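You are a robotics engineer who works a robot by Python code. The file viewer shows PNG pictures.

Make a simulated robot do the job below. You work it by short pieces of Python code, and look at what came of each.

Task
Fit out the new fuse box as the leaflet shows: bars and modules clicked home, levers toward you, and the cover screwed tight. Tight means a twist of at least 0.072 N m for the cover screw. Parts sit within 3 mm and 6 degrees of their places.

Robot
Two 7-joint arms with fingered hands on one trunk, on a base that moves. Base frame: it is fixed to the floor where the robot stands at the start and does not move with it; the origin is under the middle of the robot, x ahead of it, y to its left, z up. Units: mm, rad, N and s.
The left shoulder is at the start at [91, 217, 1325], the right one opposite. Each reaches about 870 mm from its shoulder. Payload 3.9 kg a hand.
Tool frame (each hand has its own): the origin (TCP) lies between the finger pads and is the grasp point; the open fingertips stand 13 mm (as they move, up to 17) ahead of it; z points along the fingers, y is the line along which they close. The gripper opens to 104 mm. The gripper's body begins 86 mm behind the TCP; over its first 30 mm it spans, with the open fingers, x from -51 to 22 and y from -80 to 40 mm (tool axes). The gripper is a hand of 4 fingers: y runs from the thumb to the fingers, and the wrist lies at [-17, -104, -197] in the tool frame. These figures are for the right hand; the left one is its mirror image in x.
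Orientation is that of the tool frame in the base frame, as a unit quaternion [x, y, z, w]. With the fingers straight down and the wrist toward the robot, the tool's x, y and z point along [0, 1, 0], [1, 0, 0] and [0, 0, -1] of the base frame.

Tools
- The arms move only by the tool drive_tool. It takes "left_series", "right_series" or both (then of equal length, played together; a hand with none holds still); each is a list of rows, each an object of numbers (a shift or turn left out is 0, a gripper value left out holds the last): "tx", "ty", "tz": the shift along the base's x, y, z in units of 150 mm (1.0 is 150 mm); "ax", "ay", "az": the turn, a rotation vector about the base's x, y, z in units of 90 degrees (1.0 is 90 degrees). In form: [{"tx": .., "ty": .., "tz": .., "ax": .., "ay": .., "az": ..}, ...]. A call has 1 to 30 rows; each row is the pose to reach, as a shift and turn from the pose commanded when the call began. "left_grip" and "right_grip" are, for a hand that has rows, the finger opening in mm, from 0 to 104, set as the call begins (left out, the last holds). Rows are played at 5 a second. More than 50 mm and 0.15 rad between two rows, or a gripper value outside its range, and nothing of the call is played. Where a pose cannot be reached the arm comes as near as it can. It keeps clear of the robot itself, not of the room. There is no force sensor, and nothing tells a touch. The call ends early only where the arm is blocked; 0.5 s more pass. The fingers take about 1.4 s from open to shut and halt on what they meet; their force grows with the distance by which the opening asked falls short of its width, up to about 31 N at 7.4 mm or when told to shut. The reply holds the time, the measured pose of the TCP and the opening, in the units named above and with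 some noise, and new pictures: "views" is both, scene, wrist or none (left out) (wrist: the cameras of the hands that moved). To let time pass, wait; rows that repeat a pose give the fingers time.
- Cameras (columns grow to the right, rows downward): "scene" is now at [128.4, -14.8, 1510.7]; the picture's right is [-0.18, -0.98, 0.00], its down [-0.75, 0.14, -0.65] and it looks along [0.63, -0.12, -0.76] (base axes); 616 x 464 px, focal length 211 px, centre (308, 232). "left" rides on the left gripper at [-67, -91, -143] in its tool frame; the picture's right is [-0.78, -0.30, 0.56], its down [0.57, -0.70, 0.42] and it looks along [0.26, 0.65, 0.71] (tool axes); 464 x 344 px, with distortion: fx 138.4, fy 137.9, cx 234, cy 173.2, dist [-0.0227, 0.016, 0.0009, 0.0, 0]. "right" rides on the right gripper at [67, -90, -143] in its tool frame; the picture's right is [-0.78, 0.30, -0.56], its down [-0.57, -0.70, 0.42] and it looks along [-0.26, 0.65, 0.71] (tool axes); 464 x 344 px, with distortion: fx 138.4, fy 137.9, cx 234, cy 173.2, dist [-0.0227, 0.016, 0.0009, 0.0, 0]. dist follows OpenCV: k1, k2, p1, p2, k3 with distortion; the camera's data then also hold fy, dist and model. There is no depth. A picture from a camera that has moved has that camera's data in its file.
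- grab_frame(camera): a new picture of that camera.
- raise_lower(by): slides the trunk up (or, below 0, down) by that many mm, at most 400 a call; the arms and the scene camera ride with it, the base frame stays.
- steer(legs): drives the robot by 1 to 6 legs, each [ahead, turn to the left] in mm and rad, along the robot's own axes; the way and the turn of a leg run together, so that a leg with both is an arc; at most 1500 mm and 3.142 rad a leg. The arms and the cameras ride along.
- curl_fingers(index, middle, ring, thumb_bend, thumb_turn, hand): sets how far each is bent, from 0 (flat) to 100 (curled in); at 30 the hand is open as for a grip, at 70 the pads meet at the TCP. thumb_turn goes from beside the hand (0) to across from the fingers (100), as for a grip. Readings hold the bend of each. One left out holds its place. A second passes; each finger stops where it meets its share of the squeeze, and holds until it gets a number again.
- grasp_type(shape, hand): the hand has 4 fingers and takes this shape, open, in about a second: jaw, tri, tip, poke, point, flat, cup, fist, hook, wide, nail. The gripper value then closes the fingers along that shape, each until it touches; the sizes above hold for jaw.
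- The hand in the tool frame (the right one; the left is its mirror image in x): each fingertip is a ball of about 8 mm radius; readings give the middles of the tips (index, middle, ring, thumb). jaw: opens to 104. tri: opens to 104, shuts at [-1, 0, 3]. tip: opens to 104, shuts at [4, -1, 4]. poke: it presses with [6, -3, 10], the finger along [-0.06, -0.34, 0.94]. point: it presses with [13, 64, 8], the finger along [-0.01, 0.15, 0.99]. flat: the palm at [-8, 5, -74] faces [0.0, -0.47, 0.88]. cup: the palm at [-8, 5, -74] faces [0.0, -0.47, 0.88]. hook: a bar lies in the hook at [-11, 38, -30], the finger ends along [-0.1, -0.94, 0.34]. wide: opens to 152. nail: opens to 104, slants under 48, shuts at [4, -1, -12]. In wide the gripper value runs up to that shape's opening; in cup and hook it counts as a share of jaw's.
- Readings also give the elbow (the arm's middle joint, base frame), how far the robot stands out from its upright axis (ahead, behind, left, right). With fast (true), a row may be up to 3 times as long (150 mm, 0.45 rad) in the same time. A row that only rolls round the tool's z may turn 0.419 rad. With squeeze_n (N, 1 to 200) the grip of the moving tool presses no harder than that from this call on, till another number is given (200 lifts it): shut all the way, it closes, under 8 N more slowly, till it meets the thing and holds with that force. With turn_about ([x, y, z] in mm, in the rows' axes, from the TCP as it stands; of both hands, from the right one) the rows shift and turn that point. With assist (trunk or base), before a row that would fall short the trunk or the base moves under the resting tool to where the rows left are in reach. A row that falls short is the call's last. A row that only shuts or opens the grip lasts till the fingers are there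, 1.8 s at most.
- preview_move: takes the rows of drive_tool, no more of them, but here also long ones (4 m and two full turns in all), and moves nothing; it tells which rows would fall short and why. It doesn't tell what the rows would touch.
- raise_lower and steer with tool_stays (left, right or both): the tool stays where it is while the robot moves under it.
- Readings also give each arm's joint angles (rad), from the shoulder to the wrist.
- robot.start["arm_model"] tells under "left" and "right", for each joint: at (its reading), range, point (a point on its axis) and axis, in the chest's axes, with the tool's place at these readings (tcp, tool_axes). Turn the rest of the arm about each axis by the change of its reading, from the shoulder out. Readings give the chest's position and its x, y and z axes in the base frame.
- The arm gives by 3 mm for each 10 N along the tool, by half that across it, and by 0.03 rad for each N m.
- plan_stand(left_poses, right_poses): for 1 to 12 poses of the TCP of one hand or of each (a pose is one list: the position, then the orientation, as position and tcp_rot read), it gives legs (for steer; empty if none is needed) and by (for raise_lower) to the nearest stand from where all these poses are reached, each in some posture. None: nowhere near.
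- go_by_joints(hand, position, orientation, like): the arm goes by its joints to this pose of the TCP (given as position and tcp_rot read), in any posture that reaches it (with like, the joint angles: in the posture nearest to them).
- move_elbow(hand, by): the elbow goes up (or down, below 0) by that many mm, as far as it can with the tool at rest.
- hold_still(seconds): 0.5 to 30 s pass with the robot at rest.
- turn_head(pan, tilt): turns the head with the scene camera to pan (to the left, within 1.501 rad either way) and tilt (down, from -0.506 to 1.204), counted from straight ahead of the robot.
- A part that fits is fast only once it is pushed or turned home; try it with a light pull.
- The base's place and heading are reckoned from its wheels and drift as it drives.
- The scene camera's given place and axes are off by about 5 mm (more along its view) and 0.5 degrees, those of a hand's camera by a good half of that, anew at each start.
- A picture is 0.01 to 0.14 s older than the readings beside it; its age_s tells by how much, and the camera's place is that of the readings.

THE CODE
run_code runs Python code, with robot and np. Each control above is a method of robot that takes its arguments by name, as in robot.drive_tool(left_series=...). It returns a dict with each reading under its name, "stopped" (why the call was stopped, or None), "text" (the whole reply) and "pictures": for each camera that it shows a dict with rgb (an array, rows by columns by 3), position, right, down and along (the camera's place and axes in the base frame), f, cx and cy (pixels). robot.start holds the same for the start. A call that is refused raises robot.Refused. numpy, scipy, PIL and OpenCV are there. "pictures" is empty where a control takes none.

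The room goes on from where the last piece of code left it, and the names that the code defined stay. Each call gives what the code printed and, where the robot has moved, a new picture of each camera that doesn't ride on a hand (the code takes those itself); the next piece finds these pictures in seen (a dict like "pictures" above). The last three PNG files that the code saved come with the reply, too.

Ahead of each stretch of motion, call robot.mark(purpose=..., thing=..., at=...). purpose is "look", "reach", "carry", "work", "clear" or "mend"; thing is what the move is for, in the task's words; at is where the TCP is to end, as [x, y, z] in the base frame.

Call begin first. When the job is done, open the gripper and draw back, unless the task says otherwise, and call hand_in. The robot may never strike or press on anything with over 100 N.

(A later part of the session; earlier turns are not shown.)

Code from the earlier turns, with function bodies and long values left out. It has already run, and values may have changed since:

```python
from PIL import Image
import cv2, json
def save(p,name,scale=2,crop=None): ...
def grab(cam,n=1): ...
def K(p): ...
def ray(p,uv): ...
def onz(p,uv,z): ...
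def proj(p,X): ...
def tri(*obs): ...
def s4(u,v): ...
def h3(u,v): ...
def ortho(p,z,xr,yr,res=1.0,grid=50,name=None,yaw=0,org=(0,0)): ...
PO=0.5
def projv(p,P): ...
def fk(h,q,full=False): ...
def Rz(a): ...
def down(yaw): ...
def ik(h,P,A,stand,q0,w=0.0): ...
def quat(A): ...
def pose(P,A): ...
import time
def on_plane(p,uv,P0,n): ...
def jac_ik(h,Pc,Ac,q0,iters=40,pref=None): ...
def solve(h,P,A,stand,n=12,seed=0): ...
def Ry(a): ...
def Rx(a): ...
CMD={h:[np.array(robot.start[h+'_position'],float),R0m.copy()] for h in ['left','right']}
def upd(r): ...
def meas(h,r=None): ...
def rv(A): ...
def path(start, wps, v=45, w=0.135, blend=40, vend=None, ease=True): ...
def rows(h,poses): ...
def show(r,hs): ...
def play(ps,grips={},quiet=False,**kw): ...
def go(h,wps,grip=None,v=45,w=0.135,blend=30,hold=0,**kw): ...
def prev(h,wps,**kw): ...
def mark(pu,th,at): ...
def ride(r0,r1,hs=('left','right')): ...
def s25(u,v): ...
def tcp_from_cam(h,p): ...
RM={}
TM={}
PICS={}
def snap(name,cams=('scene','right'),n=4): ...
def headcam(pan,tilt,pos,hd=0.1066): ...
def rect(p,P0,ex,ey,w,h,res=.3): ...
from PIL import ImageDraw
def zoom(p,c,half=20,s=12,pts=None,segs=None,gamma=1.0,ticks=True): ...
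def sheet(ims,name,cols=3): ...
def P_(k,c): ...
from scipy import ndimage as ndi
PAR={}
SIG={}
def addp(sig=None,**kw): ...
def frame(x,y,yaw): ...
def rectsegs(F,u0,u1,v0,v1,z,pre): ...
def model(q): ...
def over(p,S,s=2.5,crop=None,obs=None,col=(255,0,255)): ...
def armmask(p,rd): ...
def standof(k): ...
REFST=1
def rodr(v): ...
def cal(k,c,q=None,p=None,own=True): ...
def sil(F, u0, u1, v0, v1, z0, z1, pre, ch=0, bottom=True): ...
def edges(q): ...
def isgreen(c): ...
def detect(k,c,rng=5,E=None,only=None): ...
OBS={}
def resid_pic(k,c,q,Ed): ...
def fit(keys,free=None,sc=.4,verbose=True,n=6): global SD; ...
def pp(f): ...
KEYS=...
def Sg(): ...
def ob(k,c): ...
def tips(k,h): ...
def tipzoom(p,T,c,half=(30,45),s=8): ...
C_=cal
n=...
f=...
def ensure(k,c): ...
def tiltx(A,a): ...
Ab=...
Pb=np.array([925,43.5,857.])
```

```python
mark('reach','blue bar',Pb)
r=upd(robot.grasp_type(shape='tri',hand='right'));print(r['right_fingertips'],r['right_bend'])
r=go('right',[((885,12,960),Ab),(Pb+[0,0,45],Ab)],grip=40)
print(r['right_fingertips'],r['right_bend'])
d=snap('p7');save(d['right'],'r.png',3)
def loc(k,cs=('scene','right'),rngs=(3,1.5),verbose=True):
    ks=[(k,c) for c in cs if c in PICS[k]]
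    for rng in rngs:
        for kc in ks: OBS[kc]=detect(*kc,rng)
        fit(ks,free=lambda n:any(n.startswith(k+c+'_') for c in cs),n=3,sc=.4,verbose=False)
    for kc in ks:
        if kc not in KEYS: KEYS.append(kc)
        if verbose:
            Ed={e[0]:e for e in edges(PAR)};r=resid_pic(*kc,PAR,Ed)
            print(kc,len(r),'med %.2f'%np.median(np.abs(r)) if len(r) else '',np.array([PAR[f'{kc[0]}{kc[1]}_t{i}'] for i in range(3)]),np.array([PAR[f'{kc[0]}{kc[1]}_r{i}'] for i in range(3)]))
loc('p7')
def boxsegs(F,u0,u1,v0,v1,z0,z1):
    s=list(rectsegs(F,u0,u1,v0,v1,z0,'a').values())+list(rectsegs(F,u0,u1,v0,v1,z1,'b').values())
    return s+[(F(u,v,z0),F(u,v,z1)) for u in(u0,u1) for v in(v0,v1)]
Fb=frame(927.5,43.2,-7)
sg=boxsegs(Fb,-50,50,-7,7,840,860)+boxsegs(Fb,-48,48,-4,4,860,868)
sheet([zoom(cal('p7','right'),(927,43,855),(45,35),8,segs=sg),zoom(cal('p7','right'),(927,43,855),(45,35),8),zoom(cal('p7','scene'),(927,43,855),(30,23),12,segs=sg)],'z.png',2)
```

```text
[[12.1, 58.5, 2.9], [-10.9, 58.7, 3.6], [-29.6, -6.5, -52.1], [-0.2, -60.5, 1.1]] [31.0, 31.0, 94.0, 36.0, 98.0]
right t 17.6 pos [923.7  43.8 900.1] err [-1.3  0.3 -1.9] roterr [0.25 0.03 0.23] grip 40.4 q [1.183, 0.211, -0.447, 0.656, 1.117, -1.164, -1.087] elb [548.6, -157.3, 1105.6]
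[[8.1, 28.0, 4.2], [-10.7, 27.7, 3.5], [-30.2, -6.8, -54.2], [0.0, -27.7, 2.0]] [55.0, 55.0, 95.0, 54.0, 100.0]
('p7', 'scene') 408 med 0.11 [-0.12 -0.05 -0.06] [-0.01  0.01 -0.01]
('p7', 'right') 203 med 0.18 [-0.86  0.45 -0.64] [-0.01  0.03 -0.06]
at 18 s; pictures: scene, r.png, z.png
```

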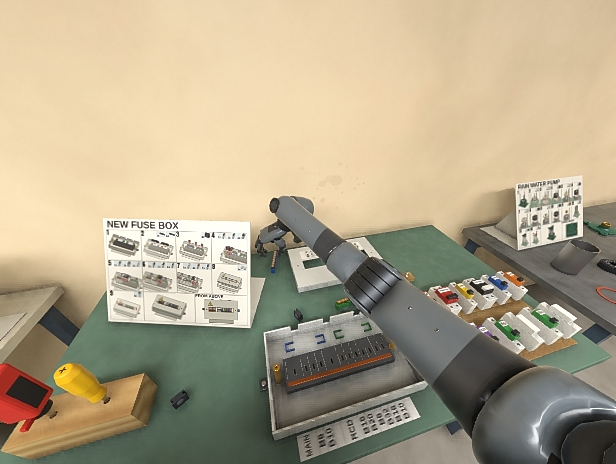

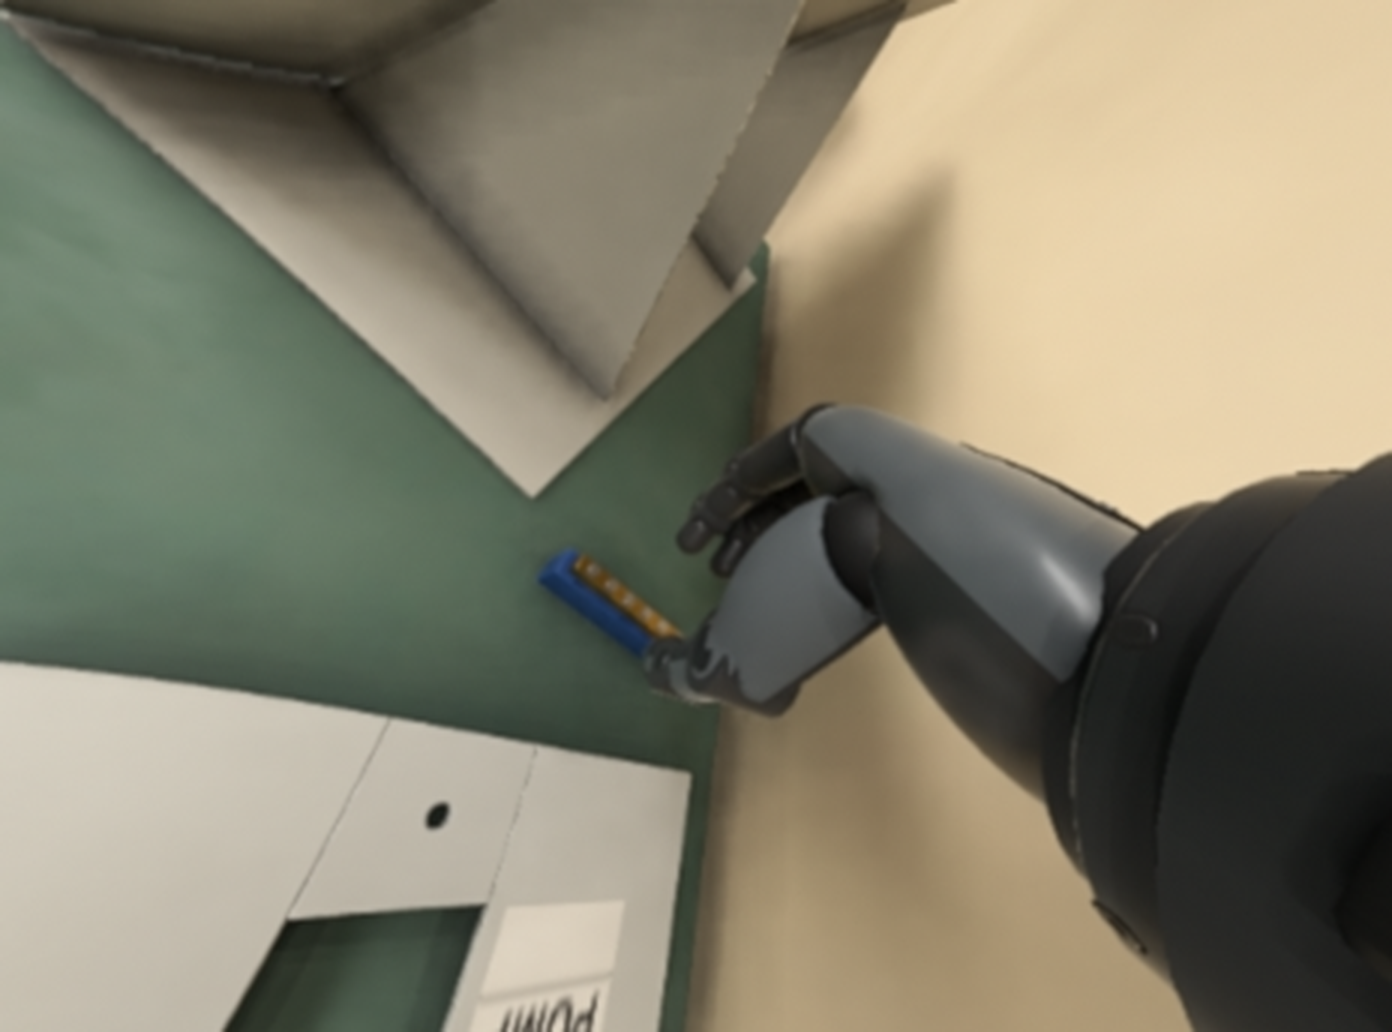

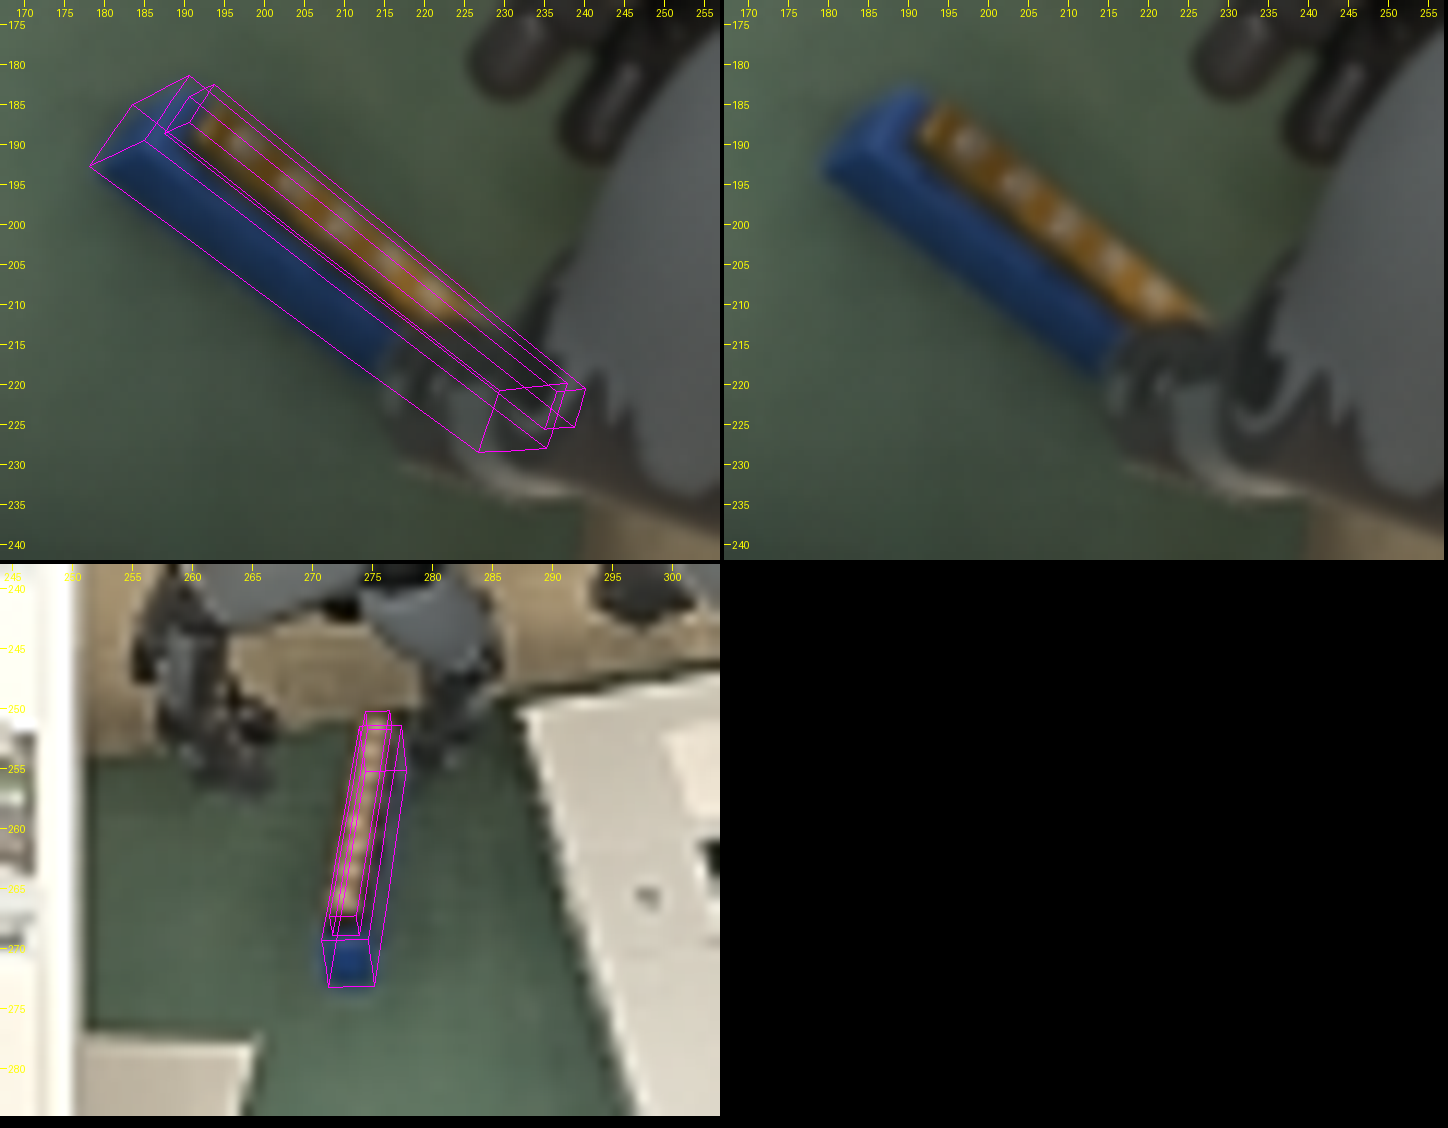

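```python
def grip(h,g,n=1,**kw):
    return play({h:[tuple(CMD[h])]*n},{h:g},**kw)
r=go('right',[(Pb+[2,-.5,1],Ab)],v=25,blend=20)
r=grip('right',0)
print(r['right_fingertips'],r['right_bend'])
d=snap('p8');loc('p8')
sheet([zoom(cal('p8','right'),(927,43,855),(45,35),8,segs=sg),zoom(cal('p8','right'),(927,43,855),(45,35),8),zoom(cal('p8','scene'),(927,43,855),(30,23),12,segs=sg)],'z.png',2)
```

```text
right t 19.4 pos [927.2  44.  857.5] err [ 0.2  1.  -0.5] roterr [ 0.16  0.03 -0.01] grip 40.4 q [1.335, 0.188, -0.869, 0.326, 1.623, -0.988, -1.265] elb [553.8, -129.5, 1136.6]
right t 21.8 pos [926.8  44.2 857.3] err [-0.2  1.2 -0.7] roterr [ 0.16  0.03 -0.01] grip 8.7 q [1.335, 0.188, -0.867, 0.328, 1.621, -0.988, -1.264] elb [553.8, -129.5, 1136.6]
[[7.0, 10.9, 4.6], [-11.3, 11.0, 2.8], [-30.2, -7.0, -60.1], [-0.1, -12.9, 2.4]] [68.0, 68.0, 100.0, 64.0, 100.0]
('p8', 'scene') 390 med 0.11 [-0.   -0.06  0.01] [-0.02 -0.    0.  ]
('p8', 'right') 156 med 0.08 [-0.59  0.61  0.07] [-0.04 -0.02  0.07]
at 22 s; pictures: scene, z.png
```

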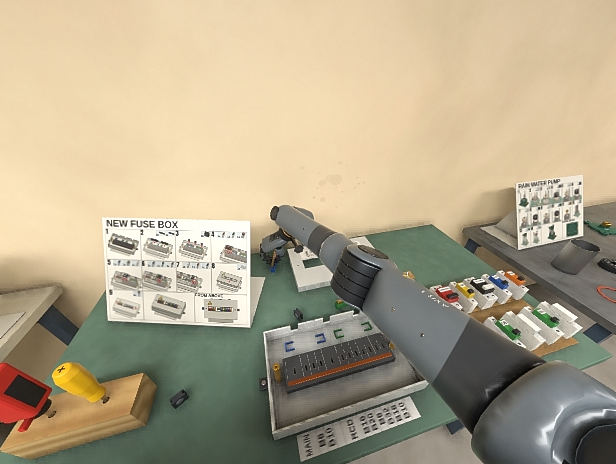

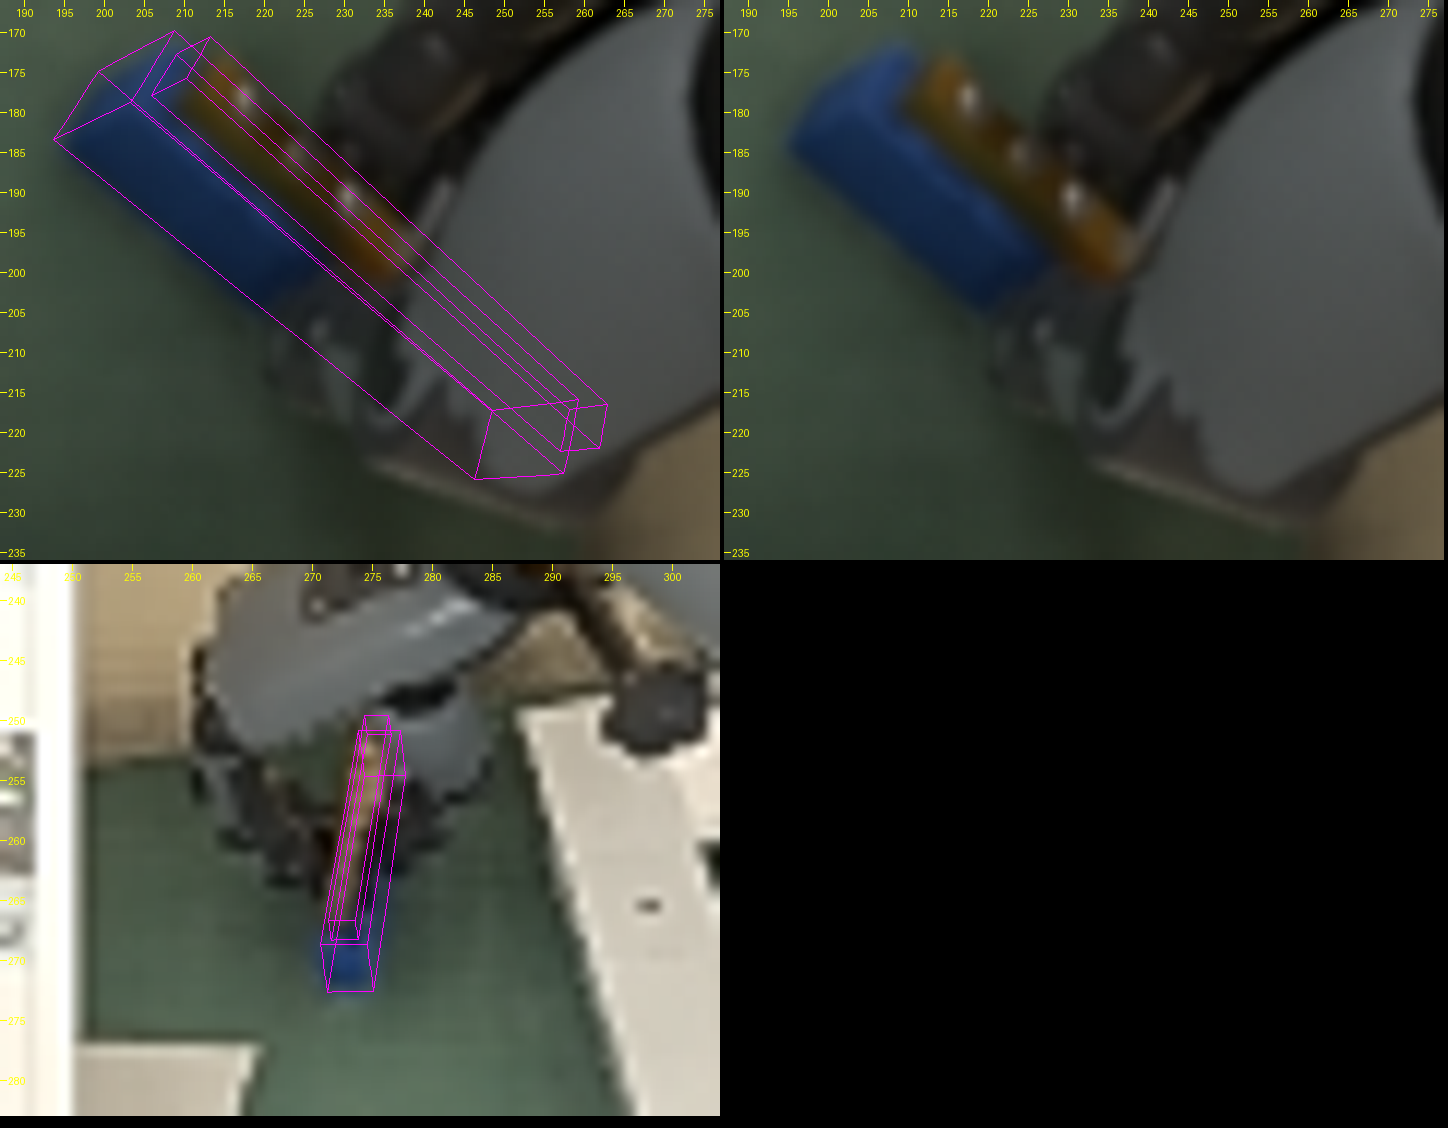

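```python
def BF(): return frame(PAR['bx'],PAR['by'],PAR['byaw'])
def tob(X):
    X=np.array(X,float);d=Rz(-PAR['byaw'])@(X-[PAR['bx'],PAR['by'],PAR['tz']]);return d
def frb(u,v,h): return BF()(u,v,PAR['tz']+h)
def bortho(p,h,ur,vr,res=.2,grid=10,gamma=1):
    us=np.arange(ur[1],ur[0],-res)-res/2;vs=np.arange(vr[1],vr[0],-res)-res/2;U,V=np.meshgrid(us,vs,indexing='ij')
    P=np.stack(BF()(U,V,np.full(U.shape,PAR['tz']+h)),-1).reshape(-1,3)
    uv=projv(p,P).reshape(U.shape+(2,)).astype(np.float32)
    im=cv2.remap(p['rgb'],uv[...,0]-PO,uv[...,1]-PO,cv2.INTER_CUBIC)
    if gamma!=1: im=(255*(im/255.)**gamma).astype(np.uint8)
    im=Image.fromarray(im);dr=ImageDraw.Draw(im,'RGBA')
    if grid:
        for u in np.arange(np.ceil(ur[0]/grid)*grid,ur[1],grid):
            y=(ur[1]-u)/res;dr.line([(0,y),(im.width,y)],fill=(255,255,0,60));dr.text((2,y-11),'%g'%u,fill=(255,0,255))
        for v in np.arange(np.ceil(vr[0]/grid)*grid,vr[1],grid):
            x=(vr[1]-v)/res;dr.line([(x,0),(x,im.height)],fill=(255,255,0,60));dr.text((x+2,1),'%g'%v,fill=(255,0,255))
    return im
def trib(*obs):
    X,e=tri(*[(cal(k,c),uv) for k,c,uv in obs]);return tob(X),e
sheet([zoom(P_('p4','right'),(57,135),25,10),zoom(P_('p3','right'),(62,168),25,10),zoom(P_('p2','right'),(35,113),25,10),zoom(P_('p4','right'),(20,198),25,10),zoom(P_('p3','right'),(26,214),25,10),zoom(P_('p2','right'),(80,138),25,10)],'z.png')
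sheet([bortho(cal(k,c),8,(40,105),(-140,140),.2) for k,c in [('p4','right'),('p3','right'),('p2','right'),('p6','scene')]],'o.png',1)
```

```text
at 22 s; pictures: z.png, o.png
```

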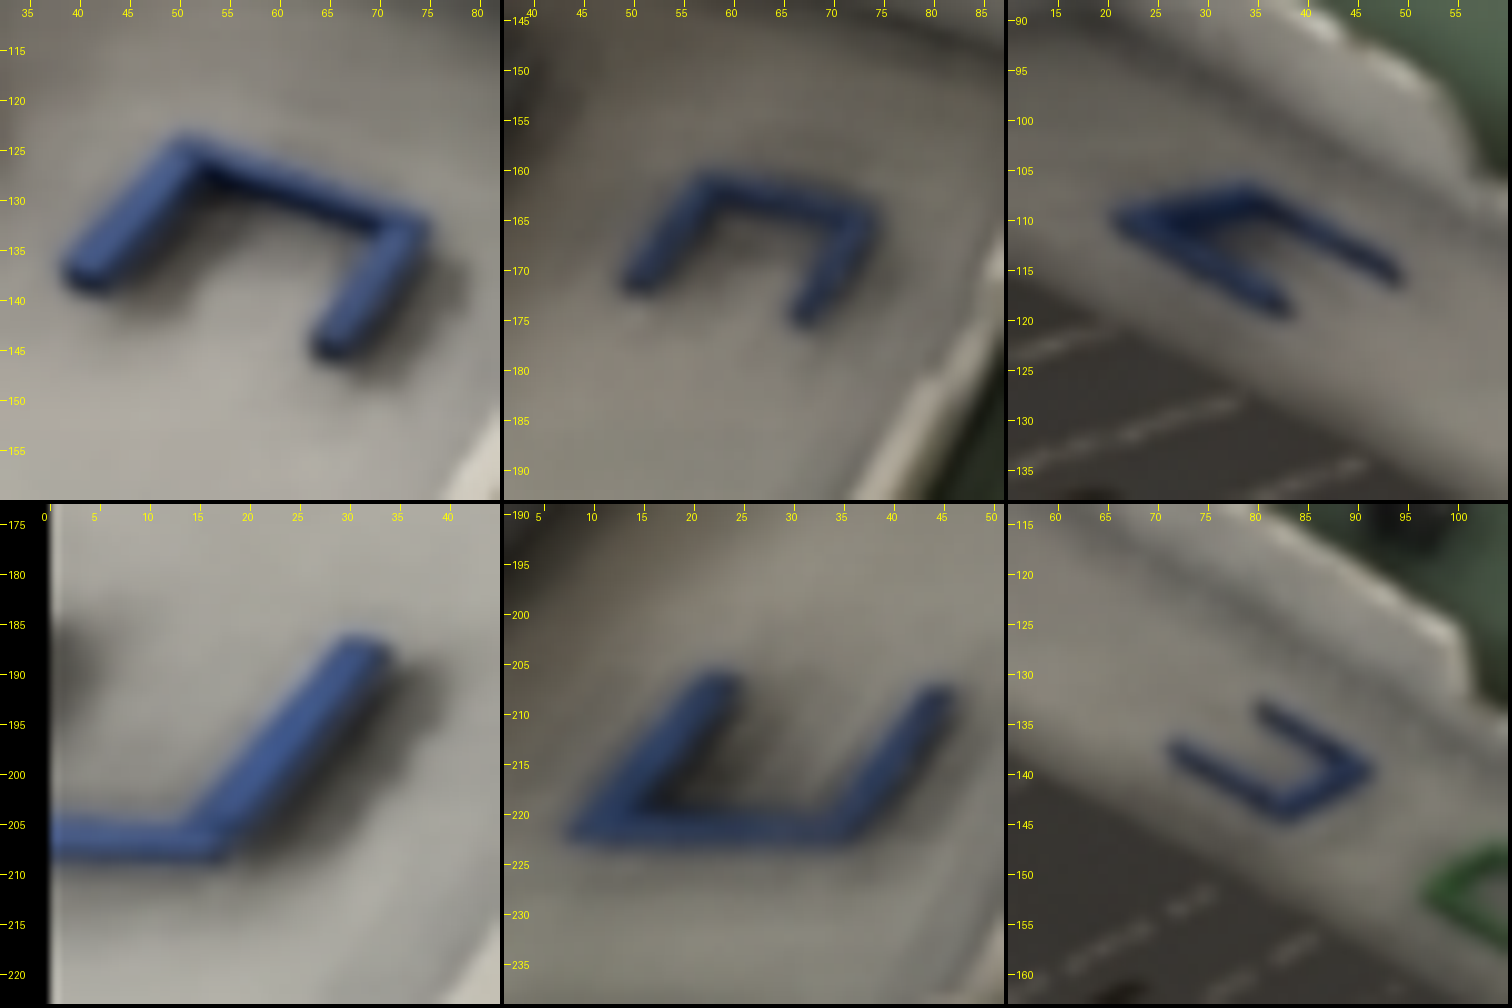

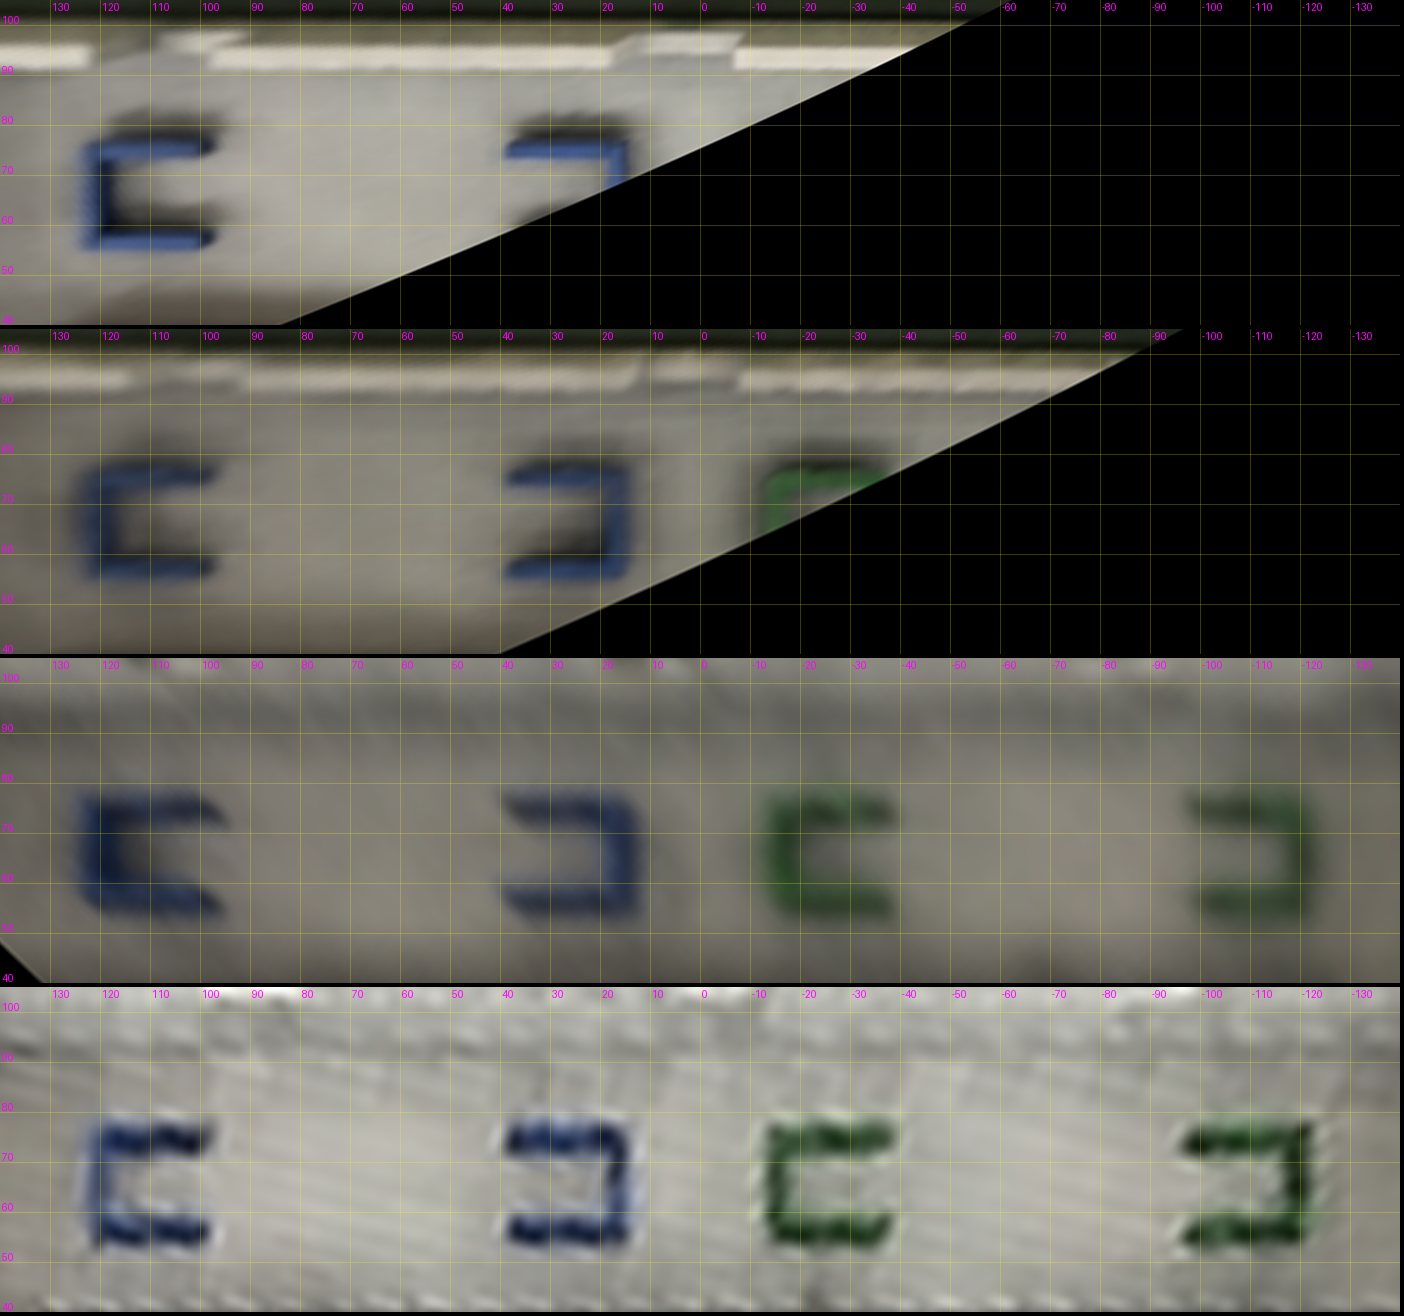

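```python
_RC={}
def roirays(p,roi,ss):
    key=(round(p['f'],2),p['cx'],tuple(roi),ss,round(float(p.get('dist',[0])[0]),5))
    if key not in _RC:
        x0,y0,x1,y1=roi;us=x0+(np.arange((x1-x0)*ss)+.5)/ss;vs=y0+(np.arange((y1-y0)*ss)+.5)/ss;U,V=np.meshgrid(us,vs)
        xy=cv2.undistortPoints(np.stack([U,V],-1).reshape(-1,1,2),K(p),np.array(p.get('dist',np.zeros(5)),float))[:,0]
        if len(_RC)>60:_RC.clear()
        _RC[key]=(np.c_[xy,np.ones(len(xy))].astype(np.float32),U.shape)
    return _RC[key]
def Bx(T,u0,u1,v0,v1,z0,z1,tag=None):
    P,A=T;return ('box',P+A@np.array([(u0+u1)/2,(v0+v1)/2,(z0+z1)/2]),A,np.abs([(u1-u0)/2,(v1-v0)/2,(z1-z0)/2]),tag)
def Cy(T,u,v,r,z0,z1,tag=None):
    P,A=T;return ('cyl',P+A@np.array([u,v,(z0+z1)/2]),A,np.array([r,r,abs(z1-z0)/2]),tag)
def rend(p,roi,prims,ss=4):
    d,sh=roirays(p,roi,ss);Ac=np.array([p['right'],p['down'],p['along']]).T
    dep=np.full(len(d),1e9,np.float32);ids=np.full(len(d),-1,np.int32);tags={};grid=np.arange(len(d)).reshape(sh)
    cs=np.array([[a,b,c] for a in(-1,1) for b in(-1,1) for c in(-1,1)])
    for i,(ty,c,A,hs,tag) in enumerate(prims):
        t=tags.setdefault(tag if tag is not None else i,len(tags))
        X=c+(cs*hs)@A.T
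        if ((X-p['position'])@p['along']).min()>10 and hs.max()<60:
            uv=(projv(p,X)-roi[:2])*ss;lo=np.maximum(np.floor(uv.min(0)).astype(int)-2*ss,0);hi=np.maximum(np.ceil(uv.max(0)).astype(int)+2*ss,0);I=grid[lo[1]:hi[1],lo[0]:hi[0]].ravel()
        else: I=grid.ravel()
        if not len(I):continue
        o=(A.T@(p['position']-c)).astype(np.float32);dd=d[I]@(A.T@Ac).T.astype(np.float32);dd[np.abs(dd)<1e-9]=1e-9;h=hs.astype(np.float32)
        t1=(-h-o)/dd;t2=(h-o)/dd;tn=np.minimum(t1,t2);tf=np.maximum(t1,t2)
        if ty=='cyl':
            a=dd[:,0]**2+dd[:,1]**2;b=dd[:,0]*o[0]+dd[:,1]*o[1];cc=o[0]**2+o[1]**2-h[0]**2;D=b*b-a*cc;s=np.sqrt(np.maximum(D,0))
            tn[:,0]=tn[:,1]=np.where(D>0,(-b-s)/a,1e8);tf[:,0]=tf[:,1]=np.where(D>0,(-b+s)/a,-1e8)
        ax=tn.argmax(1);tt=tn.max(1);hit=(tt<tf.min(1))&(tt>0)&(tt<dep[I]);J=I[hit];dep[J]=tt[hit];ids[J]=t*3+ax[hit]
    return ids.reshape(sh),len(tags)*3
BLUR={'right':0.95,'left':1.35,'scene':0.35}
def synth(p,c,roi,prims,wm,ss=4,deg=2,keep=None):
    ids,n=rend(p,roi,prims,ss);H,W=roi[3]-roi[1],roi[2]-roi[0]
    r,cc=np.indices(ids.shape);cov=np.bincount((((r//ss)*W+cc//ss)*(n+1)+ids+1).ravel(),minlength=H*W*(n+1)).reshape(H,W,n+1).astype(np.float32)/ss**2
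    cov=ndi.gaussian_filter(cov,(BLUR[c],BLUR[c],0),mode='nearest')
    y,x=np.meshgrid(np.linspace(-1,1,H),np.linspace(-1,1,W),indexing='ij')
    B=[cov[...,0]*x**i*y**j for i in range(deg+1) for j in range(deg+1-i)]+[cov[...,k] for k in range(1,n+1)]
    B=np.stack(B,-1).reshape(H*W,-1);img=p['rgb'][roi[1]:roi[3],roi[0]:roi[2]].reshape(-1,3).astype(float)
    w=wm.ravel()[:,None];Bw=B*w;mu=(img*w).sum(0)/w.sum();mo=np.zeros((B.shape[1],3));mo[-n:]=mu
    co=np.linalg.solve(Bw.T@Bw+0.02*np.eye(B.shape[1]),Bw.T@(img*w)+0.02*mo);sy=B@co
    return (sy-img).reshape(H,W,3),sy.reshape(H,W,3),1-cov[...,0]
def autoroi(p,prims,m=6):
    cs=np.array([[a,b,c] for a in(-1,1) for b in(-1,1) for c in(-1,1)])
    uv=np.concatenate([projv(p,c+(cs*hs)@A.T) for _,c,A,hs,_ in prims]);H,W=p['rgb'].shape[:2]
    return [int(max(0,uv[:,0].min()-m)),int(max(0,uv[:,1].min()-m)),int(min(W,uv[:,0].max()+m+1)),int(min(H,uv[:,1].max()+m+1))]
def polymask(shape,polys):
    m=np.zeros(shape[:2],np.uint8)
    for P in polys: cv2.fillPoly(m,[np.round(np.array(P)).astype(np.int32)],1)
    return m
def sfit(views,fn,x0,sig,n=8,step=None,name='f.png',s=6,band=3,ss=4,rob=14,cols=None,quiet=False):
    # views: list of (p,camname,maskpolys or mask or None[,roi]); fn(x,i)->prims ; x0,sig dicts
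    x=dict(x0);names=[k for k in sig];V=[]
    for i,v in enumerate(views):
        p,c,mk=v[:3];roi=list(v[3]) if len(v)>3 else autoroi(p,fn(x,i))
        m=np.zeros(p['rgb'].shape[:2],np.uint8) if mk is None else mk if isinstance(mk,np.ndarray) else polymask(p['rgb'].shape,mk)
        V.append([p,c,roi,1.-m[roi[1]:roi[3],roi[0]:roi[2]]])
    Hs=np.eye(len(names))
    for it in range(n+1):
        rs=[];Ws=[];out=[]
        for i,(p,c,roi,m) in enumerate(V):
            r,sy,fg=synth(p,c,roi,fn(x,i),m,ss);w=m*ndi.binary_dilation(fg>.3,iterations=band if c!='scene' else 2)
            if w.sum()<5:w=m
            r,sy,fg=synth(p,c,roi,fn(x,i),w,ss);w=w/np.sqrt(1+(r**2).mean(2)/rob**2);r,sy,fg=synth(p,c,roi,fn(x,i),w,ss)
            rs.append((r*w[...,None]).ravel());Ws.append(w);out.append(sy)
        if it==n or not names:break
        r0=np.concatenate(rs);J=np.zeros((len(r0),len(names)))
        for j,k in enumerate(names):
            h=(step or {}).get(k,.35);rr=[]
            for sg_ in(1,-1):
                x2=dict(x);x2[k]+=sg_*h
                rr.append(np.concatenate([(synth(p,c,roi,fn(x2,i),Ws[i],ss)[0]*Ws[i][...,None]).ravel() for i,(p,c,roi,m) in enumerate(V)]))
            J[:,j]=(rr[0]-rr[1])/(2*h)
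        s2=30.**2;pr=np.array([1/sig[k]**2 for k in names]);Hs=J.T@J/s2+np.diag(pr)
        dx=-np.linalg.solve(Hs,J.T@r0/s2+pr*np.array([x[k]-x0[k] for k in names]))
        for k,d_ in zip(names,dx):x[k]+=float(np.clip(d_*1.15,-2,2))
    sd=np.sqrt(np.diag(np.linalg.inv(Hs))) if names else []
    if not quiet: print(', '.join(f'{k}={x[k]:.2f}({e:.2f})' for k,e in zip(names,sd)),'rms',[round(float(np.sqrt((r**2).sum()/3/(w**2).sum())),1) for r,w in zip(rs,Ws)])
    if name:
        ims=[]
        for (p,c,roi,m),sy,w in zip(V,out,Ws):
            a=p['rgb'][roi[1]:roi[3],roi[0]:roi[2]].astype(float);b=np.where((w>0)[...,None],sy,a*.5)
            im=np.concatenate([a,b],1);im=(255*np.clip(im/255,0,1)**.7).astype(np.uint8);z=min(720/im.shape[1],460/im.shape[0])
            ims.append(Image.fromarray(im).resize((int(im.shape[1]*z),int(im.shape[0]*z)),Image.BICUBIC))
        sheet(ims,name,cols or 2)
    return x
def TF(x,y,z,yaw,rx=0,ry=0): return (np.array([x,y,z],float),Rz(yaw)@Rx(rx)@Ry(ry))
def barprims(T,q):
    L,W,H=q['L']/2,q['W']/2,q['H']
    pr=[Bx(T,-W,W,-L,L,0,H),Bx(T,-q['w']/2,q['w']/2,-q['l']/2,q['l']/2,H,H+q['h'])]
    return pr+[Cy(T,0,(i-3.5)*q['pitch'],2.3,H+q['h'],H+q['h']+1.2,'s') for i in range(8)]
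BAR=dict(L=98,W=14,H=18,w=8,l=92,h=8,pitch=11)
x0=dict(BAR,bx=928,by=43,ba=83,gx=712,gy=-188,ga=17)
def fn(x,i): return barprims(TF(x['bx'],x['by'],PAR['tz'],x['ba']) if i<5 else TF(x['gx'],x['gy'],PAR['tz'],x['ga']),x)
th7=[[(214,214),(222,210),(228,212),(232,205),(240,190),(270,190),(270,250),(212,250),(212,222)],[(224,170),(224,186),(236,194),(260,190),(260,160)]]
views=[(cal('p7','right'),'right',th7),(cal('p3','right'),'right',[[(222,160),(222,240),(260,240),(260,160)]]),(cal('p2','right'),'right',[[(148,64),(180,64),(180,88)]]),(cal('p5','scene'),'scene',[[(240,330),(240,351),(270,346),(270,330)]]),(cal('p6','scene'),'scene',[[(260,230),(260,253),(290,250),(290,230)]]),
 (cal('p4','right'),'right',None),(cal('p3','right'),'right',None),(cal('p2','right'),'right',[[(120,140),(120,170),(160,170),(150,156)]]),(cal('p6','scene'),'scene',None)]
t0=time.time()
X=sfit(views,fn,x0,dict(L=5,W=3,H=3,w=2,l=5,h=3,pitch=1,bx=5,by=5,ba=5,gx=5,gy=5,ga=8),n=10,step=dict(pitch=.1));print(time.time()-t0)
```

```text
L=97.32(0.41), W=11.16(0.16), H=17.06(0.26), w=8.58(0.12), l=93.53(0.42), h=10.42(0.28), pitch=11.04(0.04), bx=928.08(0.22), by=42.66(0.11), ba=82.63(0.16), gx=711.24(0.07), gy=-189.43(0.10), ga=12.58(0.09) rms [5.6, 3.4, 4.0, 8.6, 7.2, 6.9, 5.5, 5.1, 8.0]
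44.25380873680115
at 22 s; pictures: none, as the robot has not moved
```

View /workdir/runs/start0/f.png

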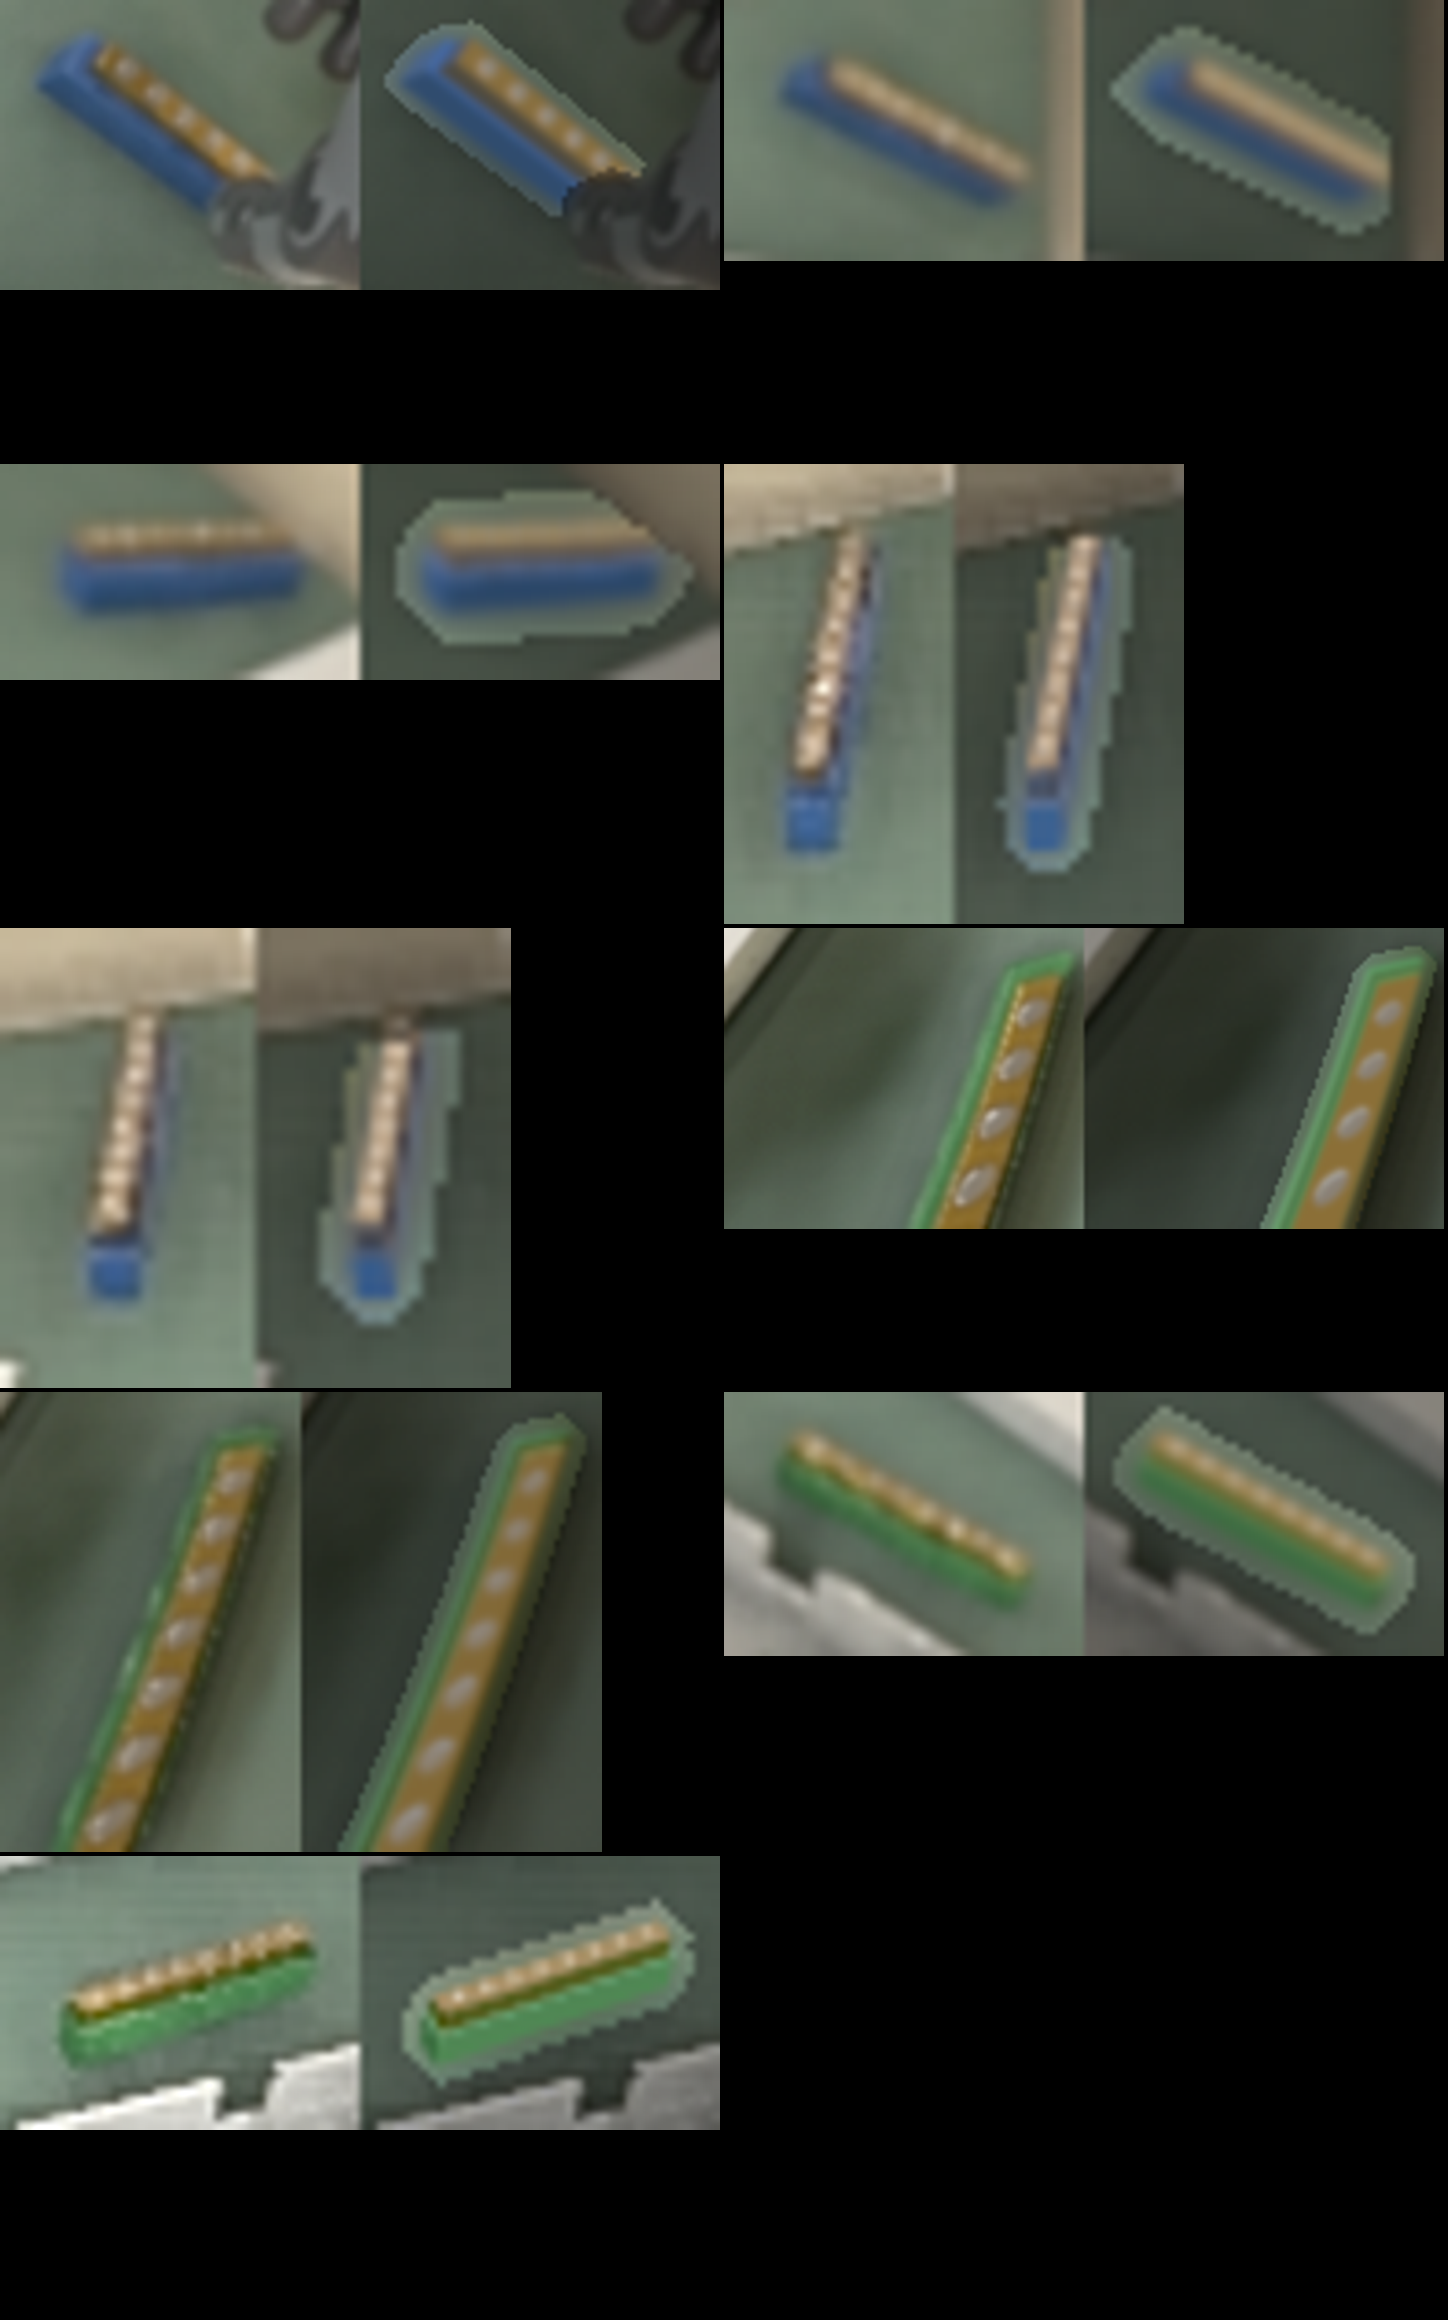

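```python
BAR.update(L=98.5,W=12.5,H=16.8,w=8.6,l=93.5,h=10.5,pitch=11.04)
GB=(X['gx'],X['gy'],X['ga'])
def camT(p): return (p['position'],np.array([p['right'],p['down'],p['along']]).T)
def mul(a,b): return (a[0]+a[1]@b[0],a[1]@b[1])
def inv(a): return (-a[1].T@a[0],a[1].T)
def TCP(k,h='right'):
    # tool pose from the calibrated, located camera
    p=cal(k,h);Pc,Ac=camT(p);t=np.array([PAR[f'{h}_t{i}'] for i in range(3)]);r=np.array([PAR[f'{h}_r{i}'] for i in range(3)])
    Ac=Ac@rodr(r).T;Pc=Pc-Ac@t;A=Ac@RM[h].T;U,_,Vt=np.linalg.svd(A);A=U@Vt
    return (Pc-A@TM[h],A)
fm=[[(227,165),(226,184),(238,194),(236,202),(229,199),(219,206),(215,240),(290,240),(290,160)]]
X8=sfit([(cal('p8','right'),'right',fm,(188,164,245,212))],lambda x,i:barprims(TF(x['x'],x['y'],PAR['tz'],x['a']),BAR),dict(x=928,y=42.7,a=82.6),dict(x=3,y=3,a=3),n=6,band=2)
T8=TCP('p8');print(T8[0],meas('right',PICS['p8']['read'])[0])
INH=mul(inv(T8),TF(X8['x'],X8['y'],PAR['tz'],X8['a']));print(INH)
mark('carry','blue bar',frb(66,69,21))
r=go('right',[(CMD['right'][0]+[-8,0,30],None)],v=25,blend=20)
def trunk(by,**kw):
    r=upd(robot.raise_lower(by=by,**kw))
    for h in CMD:
        if kw.get('tool_stays') not in(h,'both'):CMD[h][0]=CMD[h][0]+[0,0,by]
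    show(r,['left','right']);print(r['chest position']);return r
trunk(110)
d=snap('p9');loc('p9');save(d['right'],'r.png',3)
```

```text
x=928.68(0.26), y=43.76(0.38), a=83.05(0.66) rms [6.6]
[924.37  42.73 856.51] [926.8  44.2 857.3]
(array([-0.64,  1.5 , 17.18]), array([[ 0.  ,  0.98, -0.2 ],
       [ 1.  , -0.  ,  0.  ],
       [ 0.  , -0.2 , -0.98]]))
right t 23.1 pos [918.3  43.7 887.7] err [-0.7  0.7 -0.3] roterr [ 0.16  0.03 -0.01] grip 8.6 q [1.227, 0.379, -0.901, 0.756, 1.529, -1.004, -1.009] elb [558.3, -193.0, 1121.2]
left t 24.9 pos [ 543.7  518.8 1219.6] err [ 0.   0.4 -1.2] roterr [0.09 0.07 0.14] grip 103.9 q [-0.372, 1.278, 0.85, 2.131, 1.58, -1.468, 0.028] elb [140.0, 513.2, 1238.7]
right t 24.9 pos [919.5  43.6 997.3] err [ 0.5  0.6 -0.7] roterr [ 0.16  0.03 -0.01] grip 8.6 q [1.223, 0.372, -0.892, 0.749, 1.52, -1.004, -1.014] elb [558.4, -190.0, 1234.7]
[165.4, 10.0, 1296.1]
('p9', 'scene') 426 med 0.10 [ 0.13 -0.26  0.02] [ 0.   -0.    0.02]
('p9', 'right') 356 med 0.25 [-1.26  0.5   0.09] [-0.07 -0.09  0.14]
at 25 s; pictures: scene, f.png, r.png
```

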